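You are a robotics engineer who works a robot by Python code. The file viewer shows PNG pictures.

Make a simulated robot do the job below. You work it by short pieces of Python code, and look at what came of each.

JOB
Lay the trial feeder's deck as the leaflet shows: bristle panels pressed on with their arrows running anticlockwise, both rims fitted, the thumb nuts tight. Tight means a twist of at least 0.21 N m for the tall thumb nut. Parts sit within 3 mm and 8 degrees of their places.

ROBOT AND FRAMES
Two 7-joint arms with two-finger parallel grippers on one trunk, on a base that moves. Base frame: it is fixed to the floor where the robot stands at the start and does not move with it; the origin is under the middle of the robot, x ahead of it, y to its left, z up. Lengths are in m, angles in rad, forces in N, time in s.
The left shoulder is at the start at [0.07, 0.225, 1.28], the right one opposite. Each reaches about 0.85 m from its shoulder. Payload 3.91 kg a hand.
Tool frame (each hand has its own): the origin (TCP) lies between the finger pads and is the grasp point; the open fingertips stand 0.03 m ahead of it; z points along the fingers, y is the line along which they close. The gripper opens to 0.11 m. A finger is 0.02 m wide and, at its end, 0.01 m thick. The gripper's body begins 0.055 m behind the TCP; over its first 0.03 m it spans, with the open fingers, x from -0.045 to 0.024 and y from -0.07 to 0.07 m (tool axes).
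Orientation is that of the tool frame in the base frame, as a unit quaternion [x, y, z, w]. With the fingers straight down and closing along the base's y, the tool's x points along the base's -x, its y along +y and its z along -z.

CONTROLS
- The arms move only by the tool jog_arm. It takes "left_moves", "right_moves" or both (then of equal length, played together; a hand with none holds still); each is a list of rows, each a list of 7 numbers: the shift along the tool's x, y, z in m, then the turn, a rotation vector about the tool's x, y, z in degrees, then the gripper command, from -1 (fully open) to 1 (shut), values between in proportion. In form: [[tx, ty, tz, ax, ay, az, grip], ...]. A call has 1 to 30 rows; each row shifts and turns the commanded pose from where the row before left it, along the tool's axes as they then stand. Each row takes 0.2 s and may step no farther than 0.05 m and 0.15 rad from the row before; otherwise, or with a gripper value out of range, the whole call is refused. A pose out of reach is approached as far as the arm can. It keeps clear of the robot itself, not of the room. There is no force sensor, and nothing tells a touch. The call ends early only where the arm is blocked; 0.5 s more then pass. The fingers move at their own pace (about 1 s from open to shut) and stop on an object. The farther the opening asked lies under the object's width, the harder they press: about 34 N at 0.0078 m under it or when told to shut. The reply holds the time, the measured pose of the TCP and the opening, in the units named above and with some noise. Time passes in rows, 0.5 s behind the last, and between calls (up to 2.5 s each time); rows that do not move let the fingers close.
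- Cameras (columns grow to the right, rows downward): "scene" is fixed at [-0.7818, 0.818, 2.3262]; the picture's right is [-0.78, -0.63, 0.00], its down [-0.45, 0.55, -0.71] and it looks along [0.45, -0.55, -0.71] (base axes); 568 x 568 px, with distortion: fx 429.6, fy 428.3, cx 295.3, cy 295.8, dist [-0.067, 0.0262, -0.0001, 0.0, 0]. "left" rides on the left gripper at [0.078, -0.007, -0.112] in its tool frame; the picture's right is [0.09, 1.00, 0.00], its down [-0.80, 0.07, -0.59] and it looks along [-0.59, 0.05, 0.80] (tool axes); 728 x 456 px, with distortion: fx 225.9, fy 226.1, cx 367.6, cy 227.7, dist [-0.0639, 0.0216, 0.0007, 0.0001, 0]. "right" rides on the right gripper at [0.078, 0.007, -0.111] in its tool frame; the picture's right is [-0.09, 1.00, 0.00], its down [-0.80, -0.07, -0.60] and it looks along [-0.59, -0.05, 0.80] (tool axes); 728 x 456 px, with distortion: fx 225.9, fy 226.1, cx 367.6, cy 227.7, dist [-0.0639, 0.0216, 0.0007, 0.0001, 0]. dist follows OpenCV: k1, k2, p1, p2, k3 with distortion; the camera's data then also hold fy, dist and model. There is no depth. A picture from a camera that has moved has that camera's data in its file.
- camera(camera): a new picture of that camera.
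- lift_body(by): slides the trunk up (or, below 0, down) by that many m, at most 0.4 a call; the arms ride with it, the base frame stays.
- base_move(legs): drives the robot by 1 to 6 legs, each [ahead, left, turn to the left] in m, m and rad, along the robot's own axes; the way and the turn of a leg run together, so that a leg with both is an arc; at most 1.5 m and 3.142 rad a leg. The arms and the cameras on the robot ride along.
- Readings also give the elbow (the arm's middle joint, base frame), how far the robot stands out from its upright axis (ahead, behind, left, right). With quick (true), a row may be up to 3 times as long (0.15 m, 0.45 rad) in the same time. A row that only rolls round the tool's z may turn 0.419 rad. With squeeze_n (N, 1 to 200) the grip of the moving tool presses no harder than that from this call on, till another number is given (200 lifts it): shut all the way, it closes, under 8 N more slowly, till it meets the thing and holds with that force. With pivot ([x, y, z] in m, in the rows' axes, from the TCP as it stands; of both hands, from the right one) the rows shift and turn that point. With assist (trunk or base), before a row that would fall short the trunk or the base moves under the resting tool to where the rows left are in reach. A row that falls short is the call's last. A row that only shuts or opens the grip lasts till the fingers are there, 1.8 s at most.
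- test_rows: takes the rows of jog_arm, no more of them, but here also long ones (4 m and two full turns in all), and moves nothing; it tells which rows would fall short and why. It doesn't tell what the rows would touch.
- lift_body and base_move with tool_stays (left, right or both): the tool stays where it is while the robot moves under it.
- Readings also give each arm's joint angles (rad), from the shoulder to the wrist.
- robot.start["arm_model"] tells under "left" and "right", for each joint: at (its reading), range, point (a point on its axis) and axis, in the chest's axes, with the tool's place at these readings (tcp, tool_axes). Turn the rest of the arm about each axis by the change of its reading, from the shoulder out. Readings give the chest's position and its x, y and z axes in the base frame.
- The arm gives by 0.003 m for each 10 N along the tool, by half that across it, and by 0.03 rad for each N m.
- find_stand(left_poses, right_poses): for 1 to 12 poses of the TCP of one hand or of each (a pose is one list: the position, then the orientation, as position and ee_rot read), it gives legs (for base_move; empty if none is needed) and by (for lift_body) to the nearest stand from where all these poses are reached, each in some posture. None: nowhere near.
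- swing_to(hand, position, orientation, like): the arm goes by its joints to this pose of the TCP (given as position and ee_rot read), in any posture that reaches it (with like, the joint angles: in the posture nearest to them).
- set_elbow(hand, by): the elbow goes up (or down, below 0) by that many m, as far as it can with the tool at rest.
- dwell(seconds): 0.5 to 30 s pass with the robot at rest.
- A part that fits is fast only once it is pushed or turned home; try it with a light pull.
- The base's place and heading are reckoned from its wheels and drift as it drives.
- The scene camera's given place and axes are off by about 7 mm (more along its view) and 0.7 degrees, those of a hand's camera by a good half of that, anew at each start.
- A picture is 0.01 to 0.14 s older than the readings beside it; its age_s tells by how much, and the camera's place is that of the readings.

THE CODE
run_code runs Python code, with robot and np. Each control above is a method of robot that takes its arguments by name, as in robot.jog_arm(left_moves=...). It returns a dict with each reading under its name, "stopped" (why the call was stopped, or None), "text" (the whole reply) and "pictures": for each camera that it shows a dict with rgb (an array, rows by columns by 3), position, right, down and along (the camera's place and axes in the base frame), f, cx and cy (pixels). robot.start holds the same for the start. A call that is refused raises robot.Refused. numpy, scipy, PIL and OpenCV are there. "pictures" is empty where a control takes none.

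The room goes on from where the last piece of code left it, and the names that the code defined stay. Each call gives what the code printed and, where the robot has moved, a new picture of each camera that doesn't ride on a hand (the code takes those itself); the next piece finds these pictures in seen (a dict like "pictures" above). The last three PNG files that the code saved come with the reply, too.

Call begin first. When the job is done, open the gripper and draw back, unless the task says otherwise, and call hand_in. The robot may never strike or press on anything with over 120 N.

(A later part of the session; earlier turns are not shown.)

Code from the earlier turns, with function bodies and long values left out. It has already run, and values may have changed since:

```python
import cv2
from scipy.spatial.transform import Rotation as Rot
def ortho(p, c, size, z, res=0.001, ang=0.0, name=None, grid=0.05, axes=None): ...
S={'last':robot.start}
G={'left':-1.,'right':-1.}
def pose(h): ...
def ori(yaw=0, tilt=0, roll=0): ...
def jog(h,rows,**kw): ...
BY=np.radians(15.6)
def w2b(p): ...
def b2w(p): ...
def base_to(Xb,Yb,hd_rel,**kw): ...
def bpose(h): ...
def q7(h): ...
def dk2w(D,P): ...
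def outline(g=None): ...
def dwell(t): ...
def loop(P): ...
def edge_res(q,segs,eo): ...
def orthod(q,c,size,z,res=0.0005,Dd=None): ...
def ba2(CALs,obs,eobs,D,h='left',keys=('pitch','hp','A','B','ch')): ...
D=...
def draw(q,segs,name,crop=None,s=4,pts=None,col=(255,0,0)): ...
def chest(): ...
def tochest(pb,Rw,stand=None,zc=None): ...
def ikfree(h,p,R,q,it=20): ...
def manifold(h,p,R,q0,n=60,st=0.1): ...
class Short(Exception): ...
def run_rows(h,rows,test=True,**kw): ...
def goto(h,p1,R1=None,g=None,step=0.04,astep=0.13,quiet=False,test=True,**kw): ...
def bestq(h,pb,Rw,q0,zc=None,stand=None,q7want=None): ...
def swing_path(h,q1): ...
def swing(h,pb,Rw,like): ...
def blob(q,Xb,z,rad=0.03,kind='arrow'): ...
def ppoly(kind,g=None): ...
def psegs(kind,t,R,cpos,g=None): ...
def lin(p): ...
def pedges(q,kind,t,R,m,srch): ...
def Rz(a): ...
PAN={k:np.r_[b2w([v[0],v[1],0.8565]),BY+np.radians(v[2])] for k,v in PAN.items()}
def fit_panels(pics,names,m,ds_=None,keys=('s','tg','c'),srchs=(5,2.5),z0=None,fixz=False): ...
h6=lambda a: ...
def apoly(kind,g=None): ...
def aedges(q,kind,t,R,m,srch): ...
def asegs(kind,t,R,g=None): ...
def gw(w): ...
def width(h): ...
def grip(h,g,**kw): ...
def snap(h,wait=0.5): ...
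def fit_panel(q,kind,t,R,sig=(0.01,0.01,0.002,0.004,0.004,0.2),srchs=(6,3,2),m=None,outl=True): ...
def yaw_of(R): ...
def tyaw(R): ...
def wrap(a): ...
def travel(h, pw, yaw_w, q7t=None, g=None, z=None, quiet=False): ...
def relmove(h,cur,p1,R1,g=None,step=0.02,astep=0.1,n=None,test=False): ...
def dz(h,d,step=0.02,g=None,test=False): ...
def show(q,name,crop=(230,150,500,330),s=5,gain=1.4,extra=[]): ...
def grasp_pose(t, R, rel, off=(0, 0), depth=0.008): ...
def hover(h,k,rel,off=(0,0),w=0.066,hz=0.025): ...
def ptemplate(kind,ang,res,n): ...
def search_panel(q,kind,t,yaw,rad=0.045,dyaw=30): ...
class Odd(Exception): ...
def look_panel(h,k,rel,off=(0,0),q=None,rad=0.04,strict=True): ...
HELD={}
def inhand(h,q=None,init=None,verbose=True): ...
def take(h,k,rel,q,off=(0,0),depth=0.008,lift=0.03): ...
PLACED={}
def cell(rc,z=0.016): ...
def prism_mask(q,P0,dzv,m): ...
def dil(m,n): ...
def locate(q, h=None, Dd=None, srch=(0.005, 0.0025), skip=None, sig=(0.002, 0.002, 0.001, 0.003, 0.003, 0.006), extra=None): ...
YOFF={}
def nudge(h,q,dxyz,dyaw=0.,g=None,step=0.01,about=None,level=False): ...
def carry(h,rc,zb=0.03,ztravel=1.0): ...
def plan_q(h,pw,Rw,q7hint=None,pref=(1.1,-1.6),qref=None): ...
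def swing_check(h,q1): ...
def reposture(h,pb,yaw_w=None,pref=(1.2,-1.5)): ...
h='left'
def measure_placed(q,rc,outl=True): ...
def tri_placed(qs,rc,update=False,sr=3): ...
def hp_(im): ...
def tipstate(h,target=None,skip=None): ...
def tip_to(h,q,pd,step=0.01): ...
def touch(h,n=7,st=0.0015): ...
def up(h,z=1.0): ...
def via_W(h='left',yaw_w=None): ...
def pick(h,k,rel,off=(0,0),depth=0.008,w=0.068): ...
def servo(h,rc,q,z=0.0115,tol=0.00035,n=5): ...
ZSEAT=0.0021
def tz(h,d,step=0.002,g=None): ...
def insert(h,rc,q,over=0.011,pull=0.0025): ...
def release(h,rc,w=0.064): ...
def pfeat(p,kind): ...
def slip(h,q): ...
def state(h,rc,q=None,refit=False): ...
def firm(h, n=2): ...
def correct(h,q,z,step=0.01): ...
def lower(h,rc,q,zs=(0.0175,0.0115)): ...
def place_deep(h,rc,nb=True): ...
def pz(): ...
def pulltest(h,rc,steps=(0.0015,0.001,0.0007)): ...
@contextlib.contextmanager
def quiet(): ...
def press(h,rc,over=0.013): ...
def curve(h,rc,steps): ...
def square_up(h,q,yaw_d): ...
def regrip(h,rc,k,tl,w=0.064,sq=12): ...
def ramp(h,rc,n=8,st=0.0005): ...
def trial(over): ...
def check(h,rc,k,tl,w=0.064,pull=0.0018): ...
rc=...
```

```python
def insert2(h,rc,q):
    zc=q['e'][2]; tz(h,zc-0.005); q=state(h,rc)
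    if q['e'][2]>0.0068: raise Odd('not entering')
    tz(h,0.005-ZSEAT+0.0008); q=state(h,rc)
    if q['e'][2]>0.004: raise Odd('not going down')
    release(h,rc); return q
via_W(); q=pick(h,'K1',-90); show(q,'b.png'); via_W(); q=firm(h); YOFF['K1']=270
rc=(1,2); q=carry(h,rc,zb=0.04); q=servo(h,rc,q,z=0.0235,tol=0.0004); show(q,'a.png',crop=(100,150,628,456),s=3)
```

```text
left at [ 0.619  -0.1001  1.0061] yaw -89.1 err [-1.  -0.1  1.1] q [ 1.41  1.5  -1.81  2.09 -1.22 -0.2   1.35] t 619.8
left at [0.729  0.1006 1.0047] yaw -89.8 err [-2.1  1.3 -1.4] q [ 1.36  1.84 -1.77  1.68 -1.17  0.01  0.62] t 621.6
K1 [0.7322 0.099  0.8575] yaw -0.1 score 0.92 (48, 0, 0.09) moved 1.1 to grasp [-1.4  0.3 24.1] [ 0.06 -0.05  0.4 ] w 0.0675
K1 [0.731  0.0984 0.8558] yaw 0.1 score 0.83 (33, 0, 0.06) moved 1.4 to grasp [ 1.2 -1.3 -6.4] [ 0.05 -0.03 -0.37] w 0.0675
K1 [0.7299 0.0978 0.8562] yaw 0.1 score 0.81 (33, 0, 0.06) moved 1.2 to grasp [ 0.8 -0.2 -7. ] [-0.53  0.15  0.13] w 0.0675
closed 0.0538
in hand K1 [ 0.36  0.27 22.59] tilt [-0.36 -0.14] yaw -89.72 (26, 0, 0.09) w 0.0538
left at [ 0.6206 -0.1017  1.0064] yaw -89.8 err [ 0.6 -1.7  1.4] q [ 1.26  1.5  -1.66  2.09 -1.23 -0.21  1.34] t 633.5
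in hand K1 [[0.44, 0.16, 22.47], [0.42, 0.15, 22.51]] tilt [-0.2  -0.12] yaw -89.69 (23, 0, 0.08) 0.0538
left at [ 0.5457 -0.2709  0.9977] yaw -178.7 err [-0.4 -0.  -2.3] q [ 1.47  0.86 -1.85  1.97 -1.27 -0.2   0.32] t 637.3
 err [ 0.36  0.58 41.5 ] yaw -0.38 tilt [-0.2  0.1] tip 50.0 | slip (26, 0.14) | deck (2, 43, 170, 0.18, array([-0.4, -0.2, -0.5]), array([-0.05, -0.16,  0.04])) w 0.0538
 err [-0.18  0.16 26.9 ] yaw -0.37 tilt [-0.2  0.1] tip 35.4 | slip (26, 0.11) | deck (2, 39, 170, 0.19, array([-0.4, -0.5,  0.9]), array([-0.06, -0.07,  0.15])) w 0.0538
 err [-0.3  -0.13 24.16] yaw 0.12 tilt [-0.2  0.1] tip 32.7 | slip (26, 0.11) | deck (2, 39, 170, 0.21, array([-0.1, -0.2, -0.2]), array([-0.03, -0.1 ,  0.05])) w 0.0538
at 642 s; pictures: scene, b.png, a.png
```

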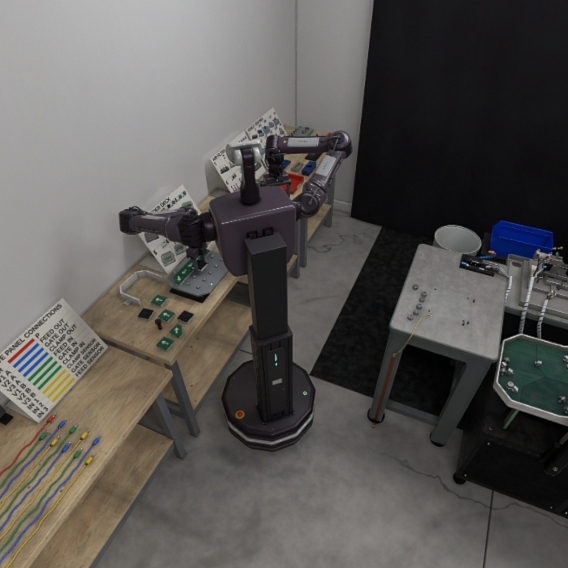

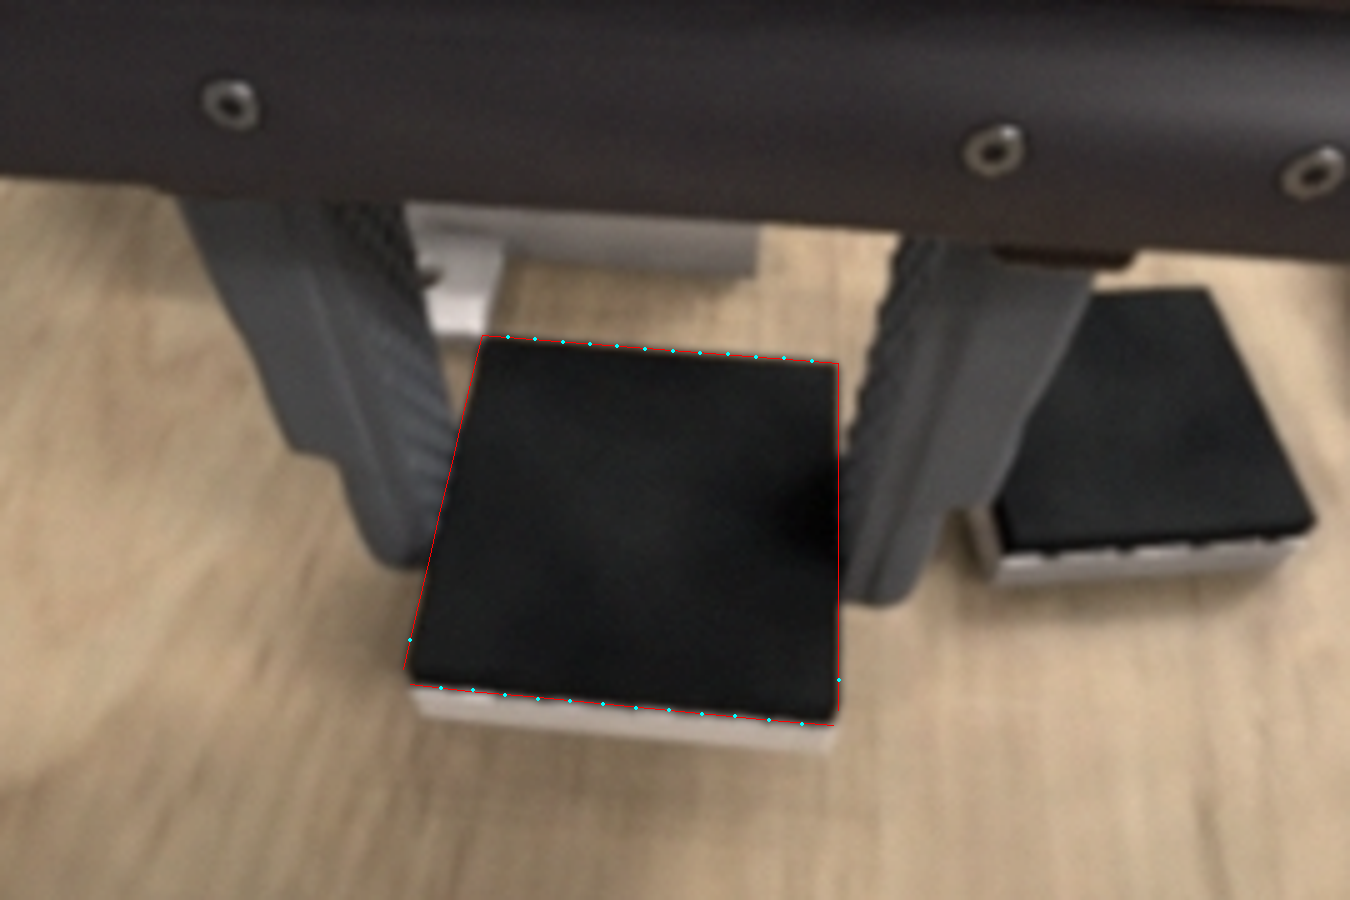

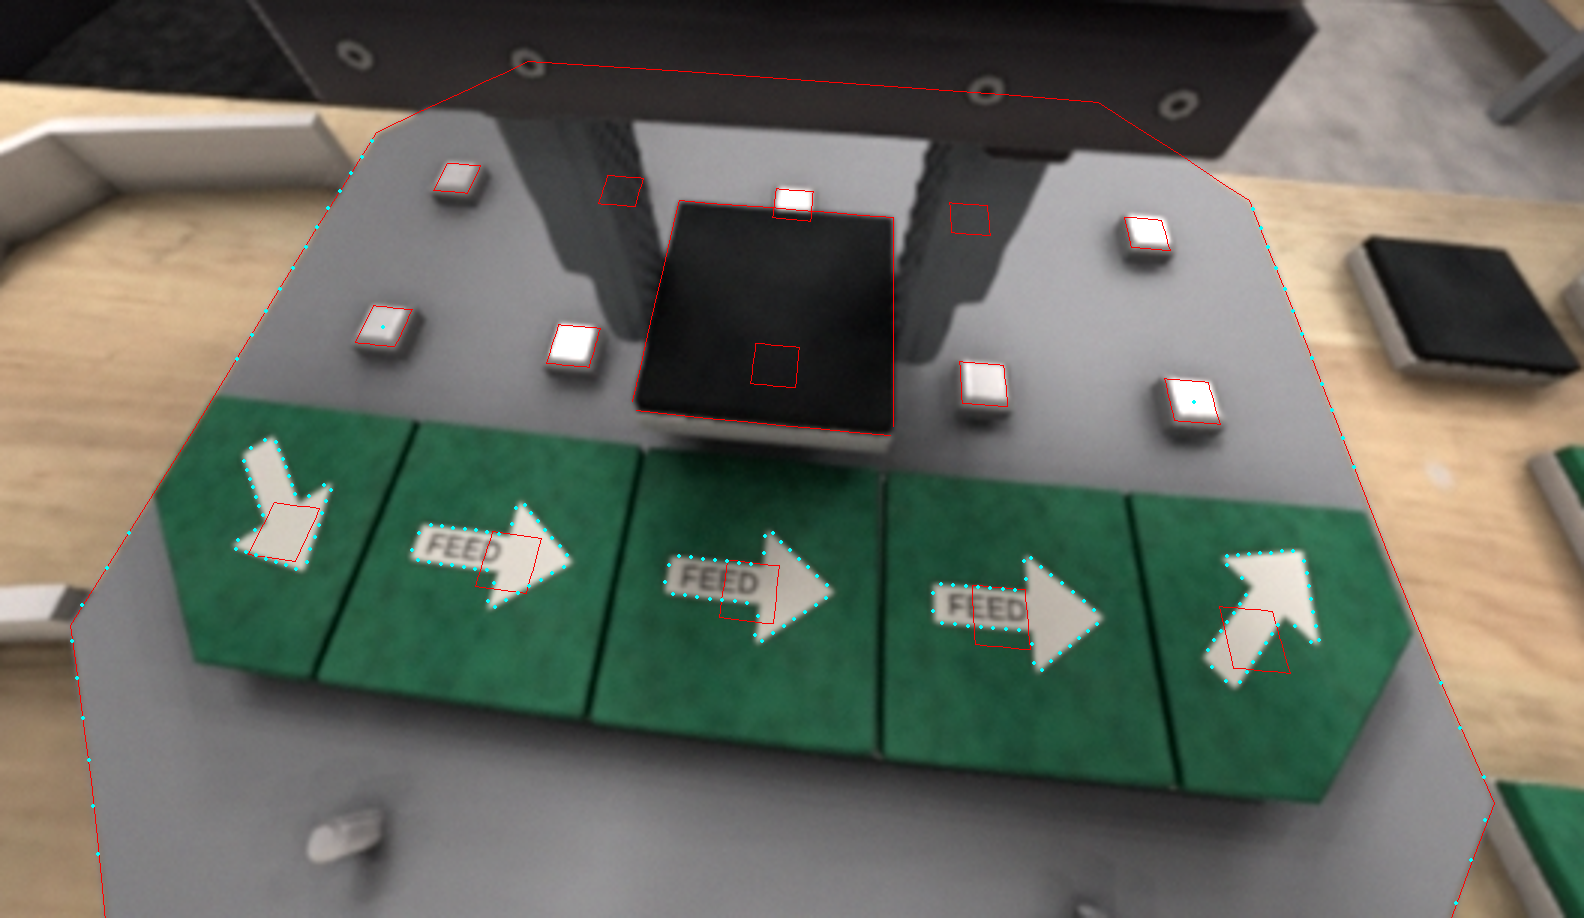

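```python
q=lower(h,rc,q); q=servo(h,rc,q,tol=0.0006); tz(h,q['e'][2]-0.006); q=state(h,rc)
release(h,rc); q=snap(h); measure_placed(q,rc); show(q,'a.png')
dz(h,0.005); press(h,rc,0.016); check(h,rc,'K1',[0,0,0.0225])
```

```text
err [-0.19  0.23 17.2 ] yaw 0.14 tilt [-0.2  0.2] tip 25.7 | slip (23, 0.22) | deck (2, 37, 170, 0.24, array([-0.1, -0.5,  0.2]), array([ 0.02, -0.12,  0.05])) w 0.0538
 err [ 0.23  0.3  11.79] yaw 0.12 tilt [-0.3  0.1] tip 20.3 | slip (26, 0.25) | deck (2, 36, 170, 0.25, array([-0.2, -0.5,  0.3]), array([-0.1 , -0.07,  0.07])) w 0.0538
 err [-0.54 -0.2   5.63] yaw 0.12 tilt [-0.2  0.2] tip 14.1 | slip (25, 0.22) | deck (2, 34, 170, 0.28, array([-0. , -0.4,  1.5]), array([-0.16, -0.11,  0.04])) w 0.0538
(1, 2) K1 off [-0.29 -0.01 17.77] yaw 0.62 tilt [-1.7  0.3] (48, 0, 0.07) (3, 43, 170, 0.19, array([-0.3, -0.2, -0.1]), array([-0.11, -0.05,  0.05]))
press (1, 2) touch [ 0.09  0.52 19.67] pressed [ 0.07  0.46 19.54] read 0.9468 0.9467 flex [-0.0038  0.0017]
pull (1, 2) K1 moved 0.00 mm flex [0.0006 0.0002] FAST
at 670 s; pictures: scene, a.png
```

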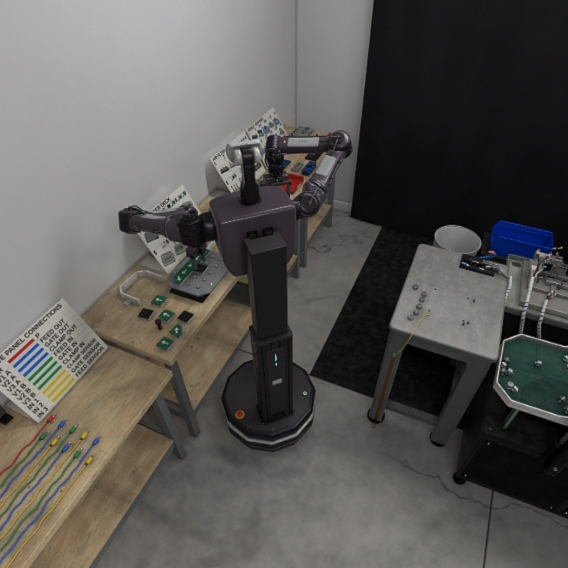

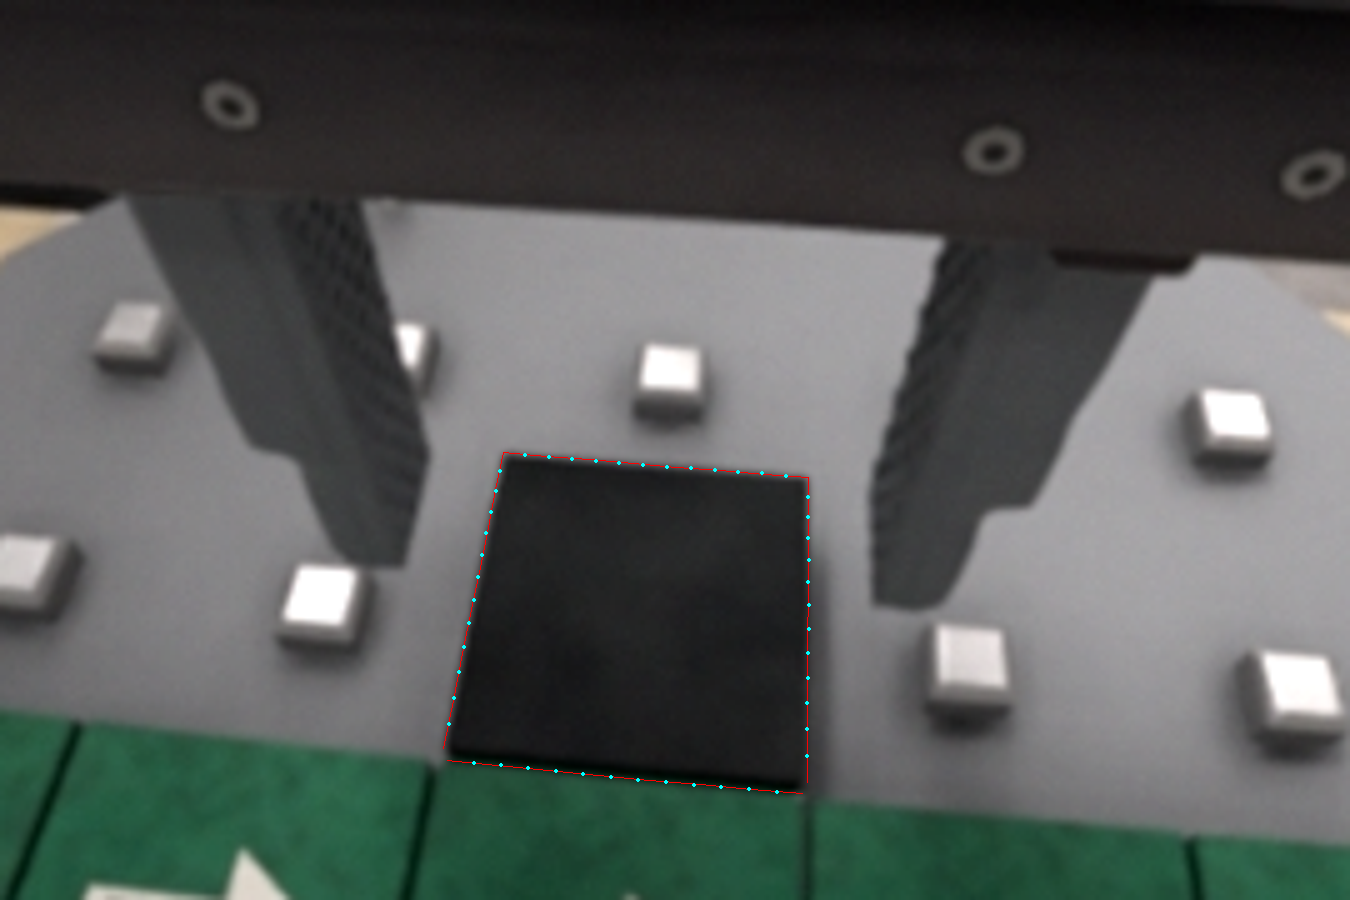

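```python
def setsq(h,n): jog(h,[[0,0,0,0,0,0,G[h]]],squeeze_n=n)
def place(h,rc,zrel=None,chk=None):
    k,tl,_=HELD[h]
    q=carry(h,rc,zb=0.04); q=servo(h,rc,q,z=0.0235,tol=0.0004); q=lower(h,rc,q); q=servo(h,rc,q,tol=0.0006)
    if zrel is None: insert2(h,rc,q)
    else:
        tz(h,q['e'][2]-zrel); q=state(h,rc)
        if q['e'][2]>zrel+0.0018: raise Odd('not entering')
        release(h,rc)
    dz(h,0.006); q=snap(h); locate(q,skip=rc); show(q,'a.png',crop=(100,150,628,456),s=3)
    press(h,rc,0.016)
    if chk is not None: check(h,rc,k,chk)
    setsq(h,200)
setsq(h,200); via_W(); q=pick(h,'S4',0,w=0.066); via_W(); q=firm(h); place(h,(1,0),chk=[0,0,0.0225])
```

```text
left at [ 0.6227 -0.1005  1.0048] yaw -178.9 err [ 2.7 -0.5 -0.2] q [ 1.44  1.5  -1.84  2.09 -1.22 -0.2  -0.23] t 673.0
left at [ 0.6441 -0.0449  1.0049] yaw 3.7 err [-1.  -0.   0.1] q [ 1.28  1.67 -1.67  2.06 -1.2  -0.16  2.78] t 678.3
S4 [ 0.6442 -0.045   0.8569] yaw 3.6 score 0.91 (48, 34, 0.07) moved 0.9 to grasp [ 0.1 -0.7 23. ] [ 0.04 -0.13 -0.15] w 0.0655
S4 [ 0.645  -0.0439  0.8572] yaw 3.5 score 0.81 (30, 34, 0.08) moved 1.4 to grasp [ 0.5  0.7 -7.1] [ 0.13 -0.01 -0.04] w 0.0655
S4 [ 0.6445 -0.0435  0.8563] yaw 3.5 score 0.80 (31, 34, 0.07) moved 0.7 to grasp [ 0.2  0.3 -7.9] [ 0.08  0.09 -0.01] w 0.0655
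closed 0.0544
in hand S4 [ 0.44  0.21 21.81] tilt [-0.52  0.2 ] yaw -0.03 (26, 34, 0.07) w 0.0544
left at [ 0.6229 -0.1023  1.003 ] yaw 3.5 err [ 2.9 -2.3 -2. ] q [ 1.16  1.49 -1.55  2.07 -1.24 -0.22  2.96] t 687.9
in hand S4 [[0.45, 0.21, 21.84], [0.47, 0.2, 21.8]] tilt [-0.72  0.14] yaw -0.09 (26, 34, 0.08) 0.0544
left at [ 0.5436 -0.1584  1.0011] yaw -178.9 err [-0.7  0.4  1.1] q [ 1.16  1.28 -1.59  2.22 -1.3  -0.35  0.12] t 693.7
 err [ 0.33  1.58 41.36] yaw -0.42 tilt [-0.  -0.1] tip 49.2 | slip (34, 0.26) | deck (4, 33, 170, 0.21, array([0.1, 0.2, 0.1]), array([ 0.08, -0.06,  0.05])) w 0.0544
 err [ 0.7   0.78 26.3 ] yaw -0.06 tilt [-0.1  0. ] tip 34.1 | slip (34, 0.25) | deck (4, 31, 170, 0.23, array([ 0.2, -0.5,  1. ]), array([-0.01, -0.01,  0.1 ])) w 0.0544
 err [ 0.    0.82 23.66] yaw -0.05 tilt [-0.1  0. ] tip 31.5 | slip (34, 0.26) | deck (4, 33, 170, 0.26, array([-0.2, -0.2,  0.2]), array([ 0.01, -0.04,  0.04])) w 0.0544
 err [ 0.03  0.86 23.86] yaw -0.05 tilt [-0.1  0. ] tip 31.7 | slip (34, 0.25) | deck (4, 33, 170, 0.25, array([-0.2, -0.2,  0.1]), array([-0.02, -0.04,  0.03])) w 0.0544
 err [-0.34  0.06 23.12] yaw -0.04 tilt [-0.1  0. ] tip 30.9 | slip (34, 0.25) | deck (4, 31, 170, 0.25, array([-0. , -0.4, -0.4]), array([0.04, 0.08, 0.16])) w 0.0544
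 err [-0.08 -0.34 18.  ] yaw -0.05 tilt [-0.1  0. ] tip 25.8 | slip (34, 0.25) | deck (4, 31, 167, 0.26, array([ 0.4, -1.5,  0.5]), array([0.  , 0.01, 0.02])) w 0.0544
 err [-0.74 -0.37 11.81] yaw -0.07 tilt [-0.1  0. ] tip 19.6 | slip (34, 0.25) | deck (4, 29, 155, 0.26, array([ 0. , -1.4, -0.2]), array([-0.01, -0.04,  0.05])) w 0.0544
 err [-0.08  0.07 12.12] yaw -0.06 tilt [-0.1  0. ] tip 19.9 | slip (34, 0.26) | deck (4, 29, 155, 0.25, array([-0.9, -1.8,  0.5]), array([-0.05, -0.03,  0.12])) w 0.0544
 err [-0.2   0.05  4.39] yaw -0.09 tilt [-0.1  0. ] tip 12.2 | slip (34, 0.25) | deck (3, 29, 145, 0.28, array([ 1. , -0.1, -0.1]), array([ 0.06, -0.08,  0.16])) w 0.0544
 err [0.13 0.25 1.41] yaw -0.10 tilt [-0.  0.] tip 9.2 | slip (34, 0.25) | deck (3, 29, 140, 0.3, array([ 0.2, -0.2, -0.5]), array([-0.04, -0.09,  0.16])) w 0.0544
press (1, 0) touch [ -0.31 111.92  20.15] pressed [  0.22 111.95  19.12] read 0.9469 0.9464 flex [-0.0037  0.0008]
pull (1, 0) S4 moved 0.00 mm flex [ 0.0007 -0.0003] FAST
at 730 s; pictures: scene, a.png
```

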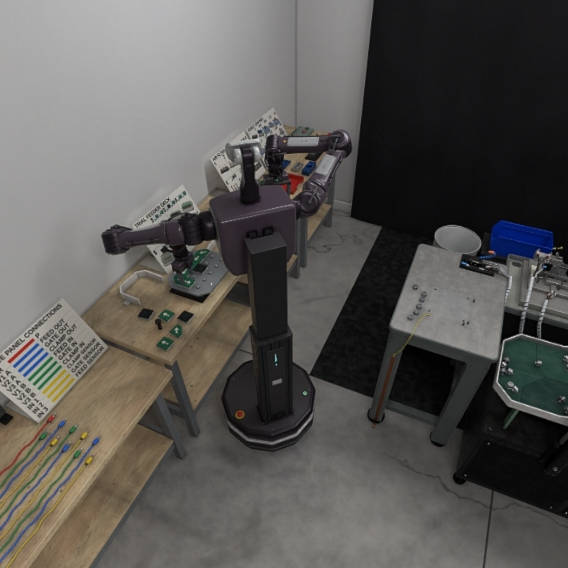

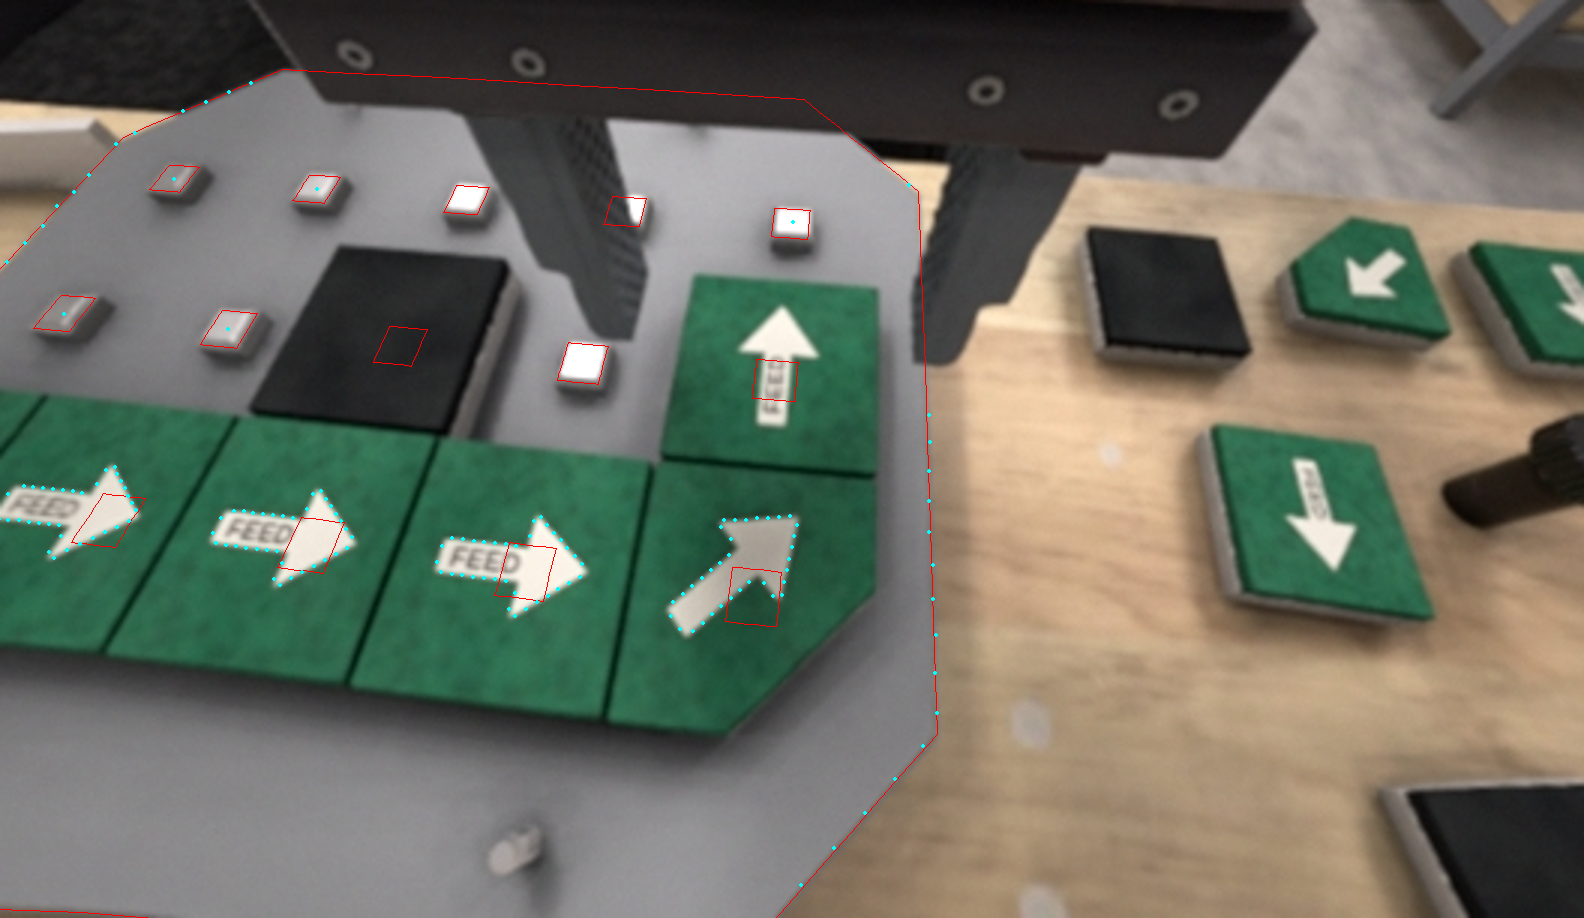

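```python
via_W(); q=pick(h,'K2',-90,depth=0.0025,w=0.066); show(q,'b.png'); via_W(); q=firm(h); YOFF['K2']=270
```

```text
left at [ 0.6218 -0.0993  1.0059] yaw -179.2 err [1.8 0.7 0.9] q [ 1.18  1.5  -1.58  2.09 -1.23 -0.22 -0.23] t 731.8
left at [0.6452 0.053  1.0061] yaw -80.4 err [-2.4  0.4  0.2] q [ 1.17  1.93 -1.69  2.04 -1.06 -0.09  1.02] t 734.9
K2 [0.6481 0.0529 0.8556] yaw 9.4 score 0.90 (48, 0, 0.08) moved 0.5 to grasp [ 0.  -0.7 23.4] [0.27 0.08 0.06] w 0.0656
K2 [0.6479 0.0527 0.8576] yaw 9.4 score 0.81 (39, 0, 0.06) moved 0.2 to grasp [-0.8  1.  -2.2] [-0.08 -0.44 -0.02] w 0.0656
K2 [0.6479 0.053  0.8561] yaw 9.4 score 0.81 (33, 0, 0.07) moved 0.3 to grasp [ 0.2  0.2 -2.5] [0.08 0.04 0.01] w 0.0656
closed 0.0537
in hand K2 [-0.13  0.13 27.71] tilt [-0.39 -0.25] yaw -89.88 (28, 0, 0.04) w 0.0537
left at [ 0.6199 -0.1012  1.001 ] yaw -80.5 err [-0.1 -1.2 -4. ] q [ 1.23  1.5  -1.64  2.08 -1.22 -0.21  1.49] t 745.8
in hand K2 [[-0.14, 0.11, 27.79], [-0.16, 0.11, 27.84]] tilt [ 0.01 -0.12] yaw -89.94 (28, 0, 0.05) 0.0537
at 746 s; pictures: scene, b.png
```

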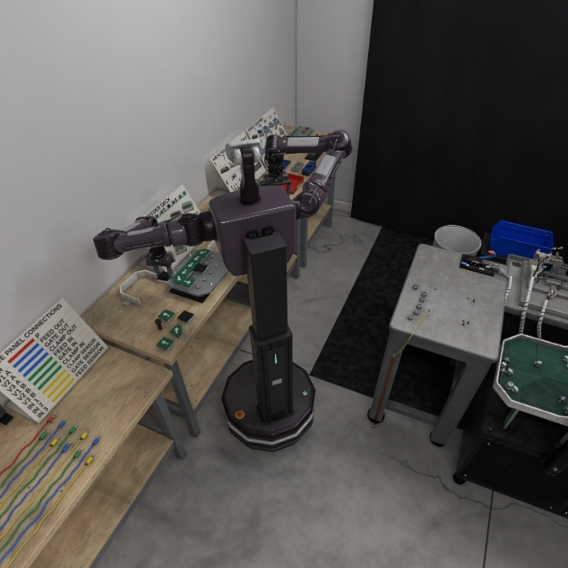

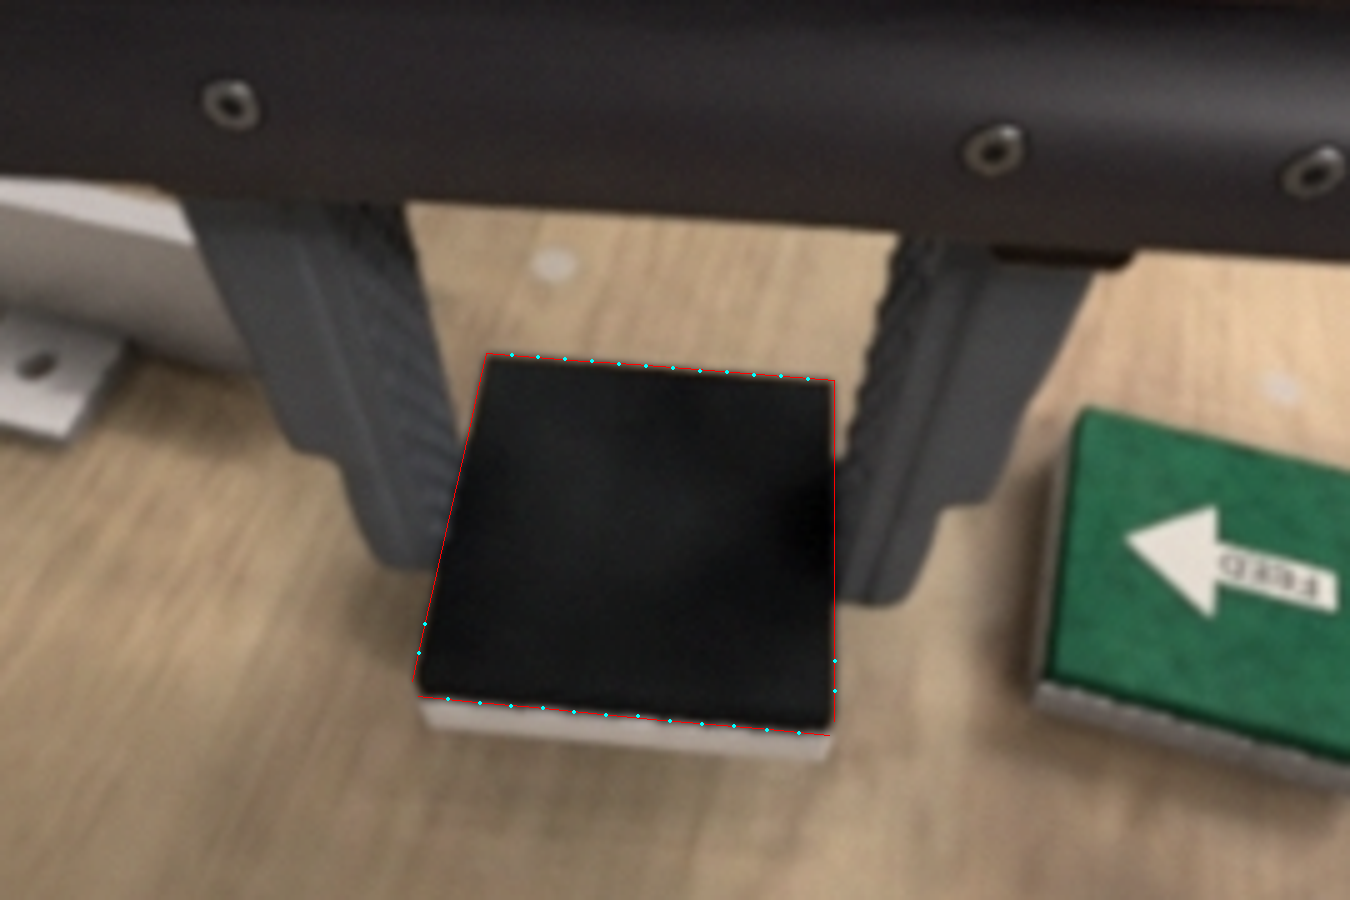

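```python
place(h,(1,1),zrel=0.0063)
```

```text
left at [ 0.5445 -0.2127  1.0013] yaw -179.0 err [-1.4  2.3  1.3] q [ 1.35  1.08 -1.74  2.12 -1.31 -0.28  0.24] t 749.9
 err [ 1.26  2.22 40.48] yaw -0.08 tilt [ 0.1 -0.1] tip 54.3 | slip (26, 0.15) | deck (3, 53, 191, 0.17, array([-0.7,  0.4,  0.6]), array([ 0.03, -0.06,  0.01])) w 0.0537
 err [ 0.24  0.68 27.19] yaw -0.08 tilt [ 0.1 -0.1] tip 41.0 | slip (24, 0.13) | deck (3, 42, 187, 0.19, array([-0.7,  0.1,  0.1]), array([-0.05, -0.08,  0.14])) w 0.0537
 err [ 0.26 -0.44 23.44] yaw -0.08 tilt [ 0.1 -0.1] tip 37.3 | slip (24, 0.15) | deck (3, 42, 188, 0.2, array([-0.7, -1. ,  1.3]), array([-0.05, -0.15,  0.2 ])) w 0.0537
 err [ 0.34 -0.45 23.45] yaw -0.07 tilt [ 0. -0.] tip 37.3 | slip (24, 0.14) | deck (3, 42, 188, 0.21, array([-0.7, -1. ,  1.3]), array([-0.05, -0.16,  0.2 ])) w 0.0537
 err [ 0.31 -0.47 23.39] yaw -0.07 tilt [ 0.  -0.1] tip 37.2 | slip (24, 0.15) | deck (3, 42, 188, 0.21, array([-0.6, -0.9,  1.4]), array([-0.04, -0.16,  0.2 ])) w 0.0537
 err [ 0.01  0.56 23.97] yaw -0.06 tilt [ 0. -0.] tip 37.8 | slip (24, 0.12) | deck (3, 41, 187, 0.19, array([-0.2, -0.3, -0.3]), array([ 0.01, -0.17,  0.08])) w 0.0537
 err [-0.11 -0.45 23.22] yaw -0.08 tilt [ 0.  -0.1] tip 37.0 | slip (24, 0.13) | deck (3, 44, 188, 0.21, array([ 1. , -0.7, -0.4]), array([-0.05, -0.25,  0.1 ])) w 0.0537
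 err [-0.35 -0.65 17.54] yaw -0.07 tilt [ 0.  -0.1] tip 31.4 | slip (21, 0.21) | deck (3, 43, 186, 0.22, array([-0.5,  0.4,  1.3]), array([-0.07, -0.13,  0.05])) w 0.0537
 err [ 0.28  0.2  12.33] yaw -0.07 tilt [ 0.1 -0. ] tip 26.1 | slip (24, 0.28) | deck (3, 41, 184, 0.23, array([ 0. , -0.9, -0.3]), array([ 0.07, -0.17,  0.04])) w 0.0537
 err [0.   0.55 6.11] yaw -0.05 tilt [ 0.1 -0.1] tip 19.9 | slip (26, 0.47) | deck (2, 37, 182, 0.24, array([-0.6, -0.8,  0.6]), array([-0.  , -0.16,  0.1 ])) w 0.0537
press (1, 1) touch [-0.23 56.49 19.6 ] pressed [-0.29 56.42 19.48] read 0.9457 0.9456 flex [-0.0043  0.001 ]
at 774 s; pictures: scene, a.png
```

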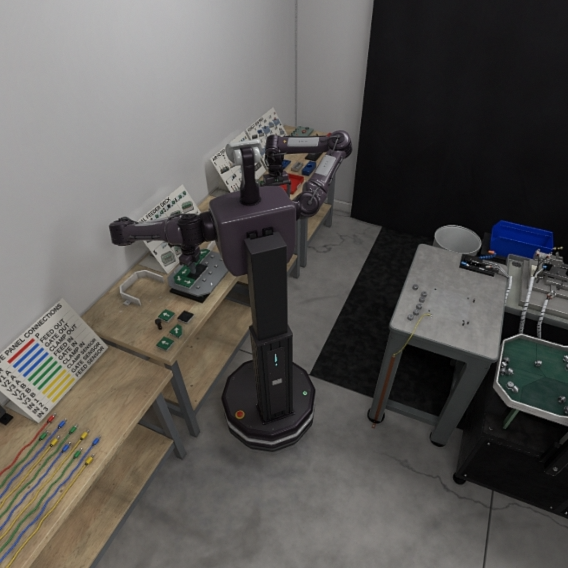

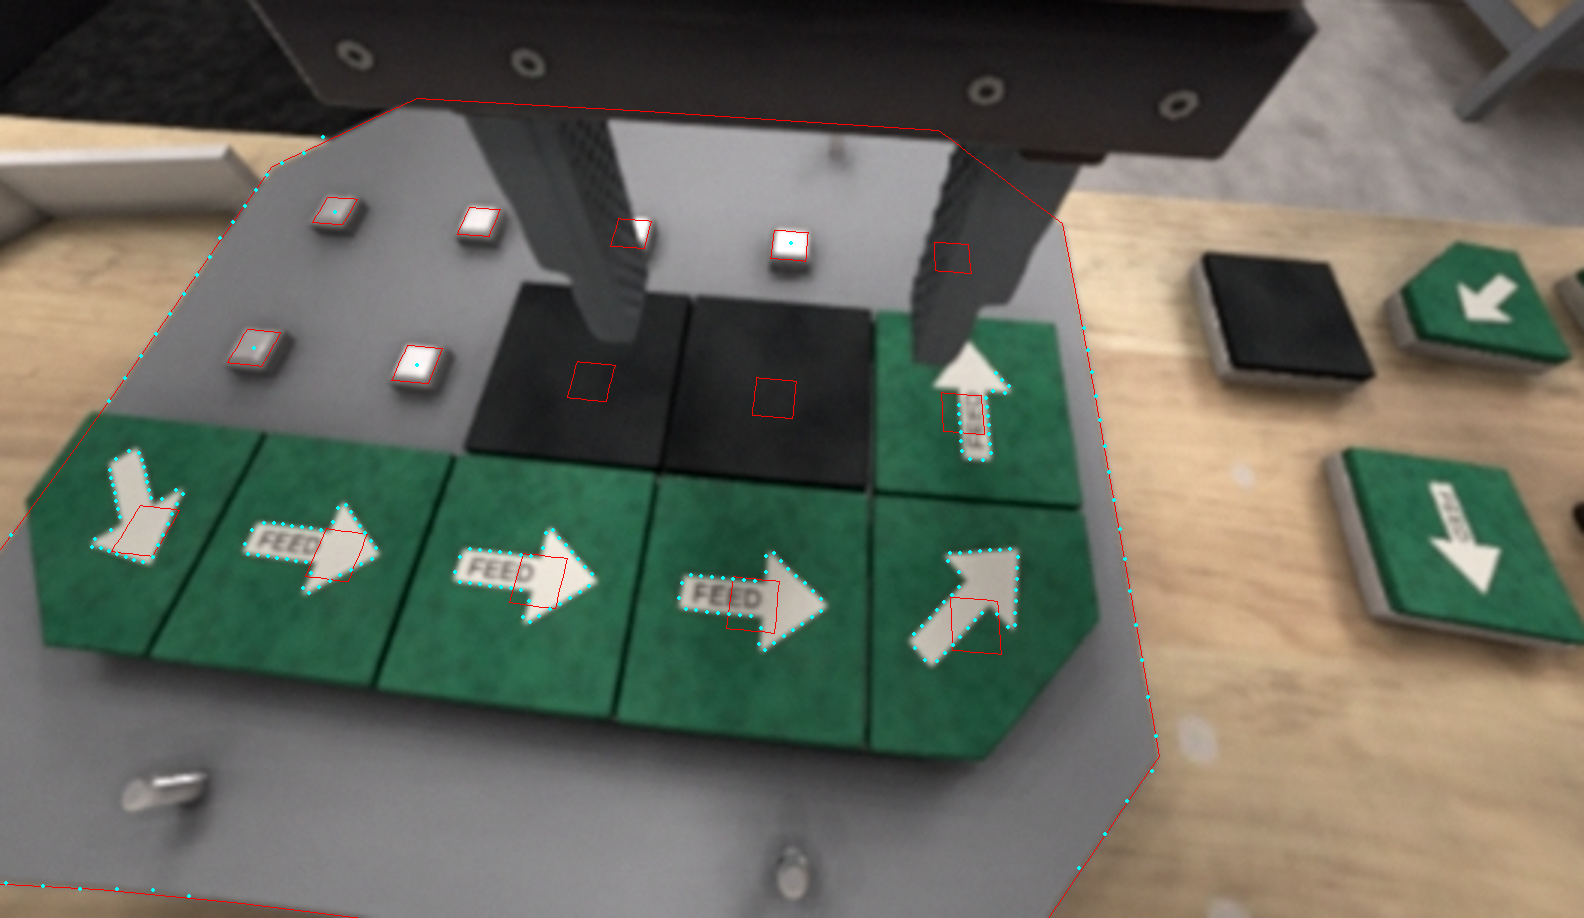

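```python
def r2w(p):
    x,y,th=S['last']['robot x, y, heading']; return Rz(th).apply(p)+[x,y,0]
up(h,1.04); travel(h,r2w([0.40,0.22,1.04]),S['last']['robot x, y, heading'][2]-np.pi/2)
pw=r2w([0.33,-0.42,1.08]); Rw=ori(np.degrees(S['last']['robot x, y, heading'][2]))
qq,m=plan_q('right',pw,Rw); print(qq,m,S['last']['right_joint angles']); swing_path('right',qq)
```

```text
left at [ 0.5634 -0.2521  1.0393] yaw -134.3 err [-1.1  0.  -0.7] q [ 1.58  0.96 -1.86  2.04 -1.31 -0.13  1.07] t 776.8
[-0.042   1.911  -0.3391  2.1269 -1.073   0.0974  2.098 ] 0.38641509538945185 [2.395, 0.841, -2.185, 2.07, -1.36, 0.475, 2.677]
  tcp [ 0.266 -0.581  1.233] z [ 0.  0. -1.] elbow [-0.02 -0.6   1.53]
  tcp [ 0.284 -0.54   1.176] z [ 0.15  0.28 -0.95] elbow [-0.05 -0.63  1.44]
  tcp [ 0.262 -0.547  1.134] z [ 0.29  0.37 -0.88] elbow [-0.1  -0.62  1.37]
  tcp [ 0.2   -0.585  1.096] z [ 0.33  0.3  -0.89] elbow [-0.16 -0.58  1.37]
  tcp [ 0.118 -0.627  1.077] z [ 0.21  0.15 -0.97] elbow [-0.19 -0.56  1.41]
  tcp [ 0.066 -0.66   1.08 ] z [-0.  0. -1.] elbow [-0.17 -0.56  1.48]
at 777 s; pictures: scene
```

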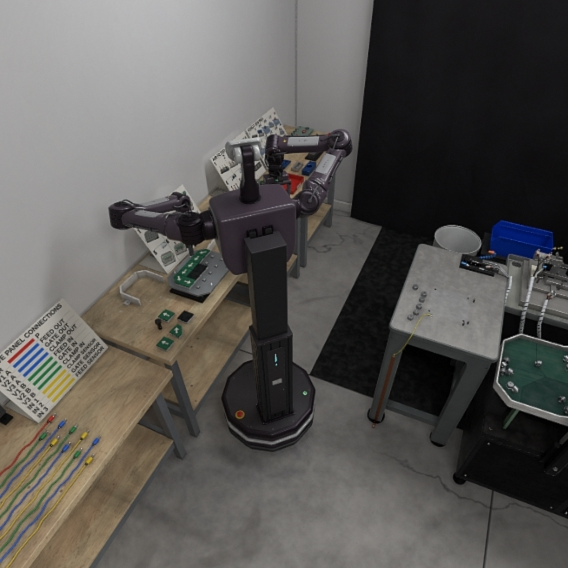

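```python
pw=r2w([0.42,-0.38,1.05]); c,C=chest()
M=manifold('right',C.T@(pw-c),C.T@Rw.as_matrix(),[1.3,1.3,-1.7,1.9,-1.2,-0.1,2.2],15)
qq,m,e=min(M,key=lambda a:abs(a[0][2]+1.8)); print(qq,m); swing_path('right',qq)
swing('right',w2b(pw),Rw,qq)
r=base_to(0.105,-0.25,0); print(bpose('left')[0],bpose('right')[0],r['stands out'])
```

```text
[ 1.557   1.286  -1.7905  1.817  -1.3461 -0.0597  2.0936] 0.11996088100889879
  tcp [ 0.266 -0.581  1.233] z [ 0.  0. -1.] elbow [-0.02 -0.6   1.53]
  tcp [ 0.271 -0.599  1.201] z [ 0.05  0.04 -1.  ] elbow [-0.03 -0.62  1.5 ]
  tcp [ 0.264 -0.621  1.166] z [ 0.08  0.06 -1.  ] elbow [-0.04 -0.63  1.46]
  tcp [ 0.244 -0.645  1.128] z [ 0.09  0.05 -0.99] elbow [-0.06 -0.63  1.43]
  tcp [ 0.209 -0.671  1.088] z [ 0.06  0.03 -1.  ] elbow [-0.08 -0.62  1.4 ]
  tcp [ 0.158 -0.694  1.05 ] z [-0.  0. -1.] elbow [-0.11 -0.61  1.38]
swing None [ 0.1584 -0.6949  1.0503] [1.583, 1.306, -1.796, 1.841, -1.358, -0.054, 2.1]
base [ 0.1046 -0.2513] 0.6720013817153785 None
[ 0.5005 -0.0261  1.0384] [ 0.5286 -0.6253  1.0498] [0.474, 0.265, 0.53, 0.579]
at 783 s; pictures: scene
```

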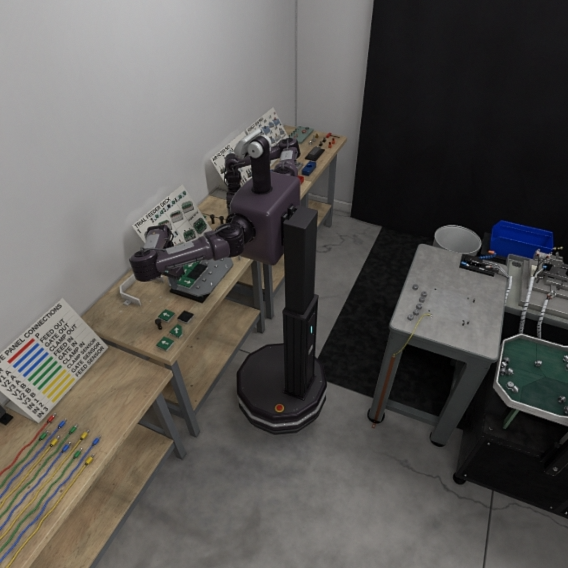

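```python
def coarse_deck(q,rad=0.04,dyaw=4):
    res=0.001; z=D[2]+0.0185; size=0.32+2*rad
    im=ortho(q,D[:3],size,z,res,ang=D[3]).astype(np.float32); mk=ortho({**q,'rgb':(~q['mask']).astype(np.uint8)*255},D[:3],size,z,res,ang=D[3])>200
    f=(np.clip(((im[...,1]-im[...,0])/(im[...,1]+im[...,0]+8)-0.12)/0.08,-1,1)*mk).astype(np.float32); best=(-1e9,)
    for a in np.radians(np.arange(-dyaw,dyaw+.1,0.5)):
        T=np.zeros((320,320),np.float32); px=lambda P:np.round(np.c_[159.5-P[:,1]/res,159.5-P[:,0]/res]).astype(np.int32)
        cv2.fillPoly(T,[px(Rz(a).apply(outline()*0.98))],-0.3)
        for rc,(k,v) in PLACED.items():
            if k[0]!='K':
                cv2.fillPoly(T,[px(Rz(a).apply(Rz(v[3]).apply(ppoly(k[0]))+v[:3]))],1.); cv2.fillPoly(T,[px(Rz(a).apply(Rz(v[3]).apply(apoly(k[0]))+v[:3]))],-4.)
        c=cv2.matchTemplate(f,T,cv2.TM_CCORR); i,j=np.unravel_index(c.argmax(),c.shape); o=(c.shape[0]-1)/2
        if c[i,j]>best[0]: best=(c[i,j],np.r_[dk2w(D,[-(i-o)*res,-(j-o)*res,0]),D[3]+a])
    return best[1]
MAP={}
def shift_map(Dn):
    global D
    for dct in (PAN,MAP):
        for k,v in dct.items():
            l=Rz(-D[3]).apply(v[:3]-D[:3]); dct[k]=np.r_[dk2w(Dn,l)[:2],v[2],v[3]+Dn[3]-D[3]]
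    print('deck',w2b(Dn[:3]),'%.2f'%np.degrees(Dn[3]-BY),'shift',np.round(w2b(Dn[:3]-D[:3])*1e3,1),'%.2f'%np.degrees(Dn[3]-D[3])); D=np.array(Dn)
def reloc(h,q=None):
    q=q or snap(h); Dn=coarse_deck(q); T,R=locate(q,h,Dn,srch=(0.004,0.0025),sig=(0.004,0.004,0.001,0.003,0.003,0.02)); print(q['dinf'])
    shift_map(np.r_[T[:2],D[2],yaw_of(R)]); return q
MAP['N1']=np.r_[b2w([0.5392,0.0903,0.8892]),0]
DB=D.copy()   # deck pose in the odometry of the first stand
travel(h,b2w([0.54,-0.24,1.02]),BY-np.pi); q=reloc(h); show(q,'a.png',crop=(100,150,628,456),s=3)
```

```text
left at [ 0.5398 -0.2402  1.0206] yaw 179.8 err [-0.2 -0.2  0.6] q [ 1.65  0.2  -1.98  1.64 -1.17  0.04 -0.15] t 786.1
(5, 70, 204, 0.13, array([-0.3,  0.1,  1.8]), array([-0.1 , -0.08,  0.29]))
deck [ 0.5462 -0.2689  0.8969] 1.18 shift [-0.3  2.2  0. ] 0.29
at 787 s; pictures: scene, a.png
```

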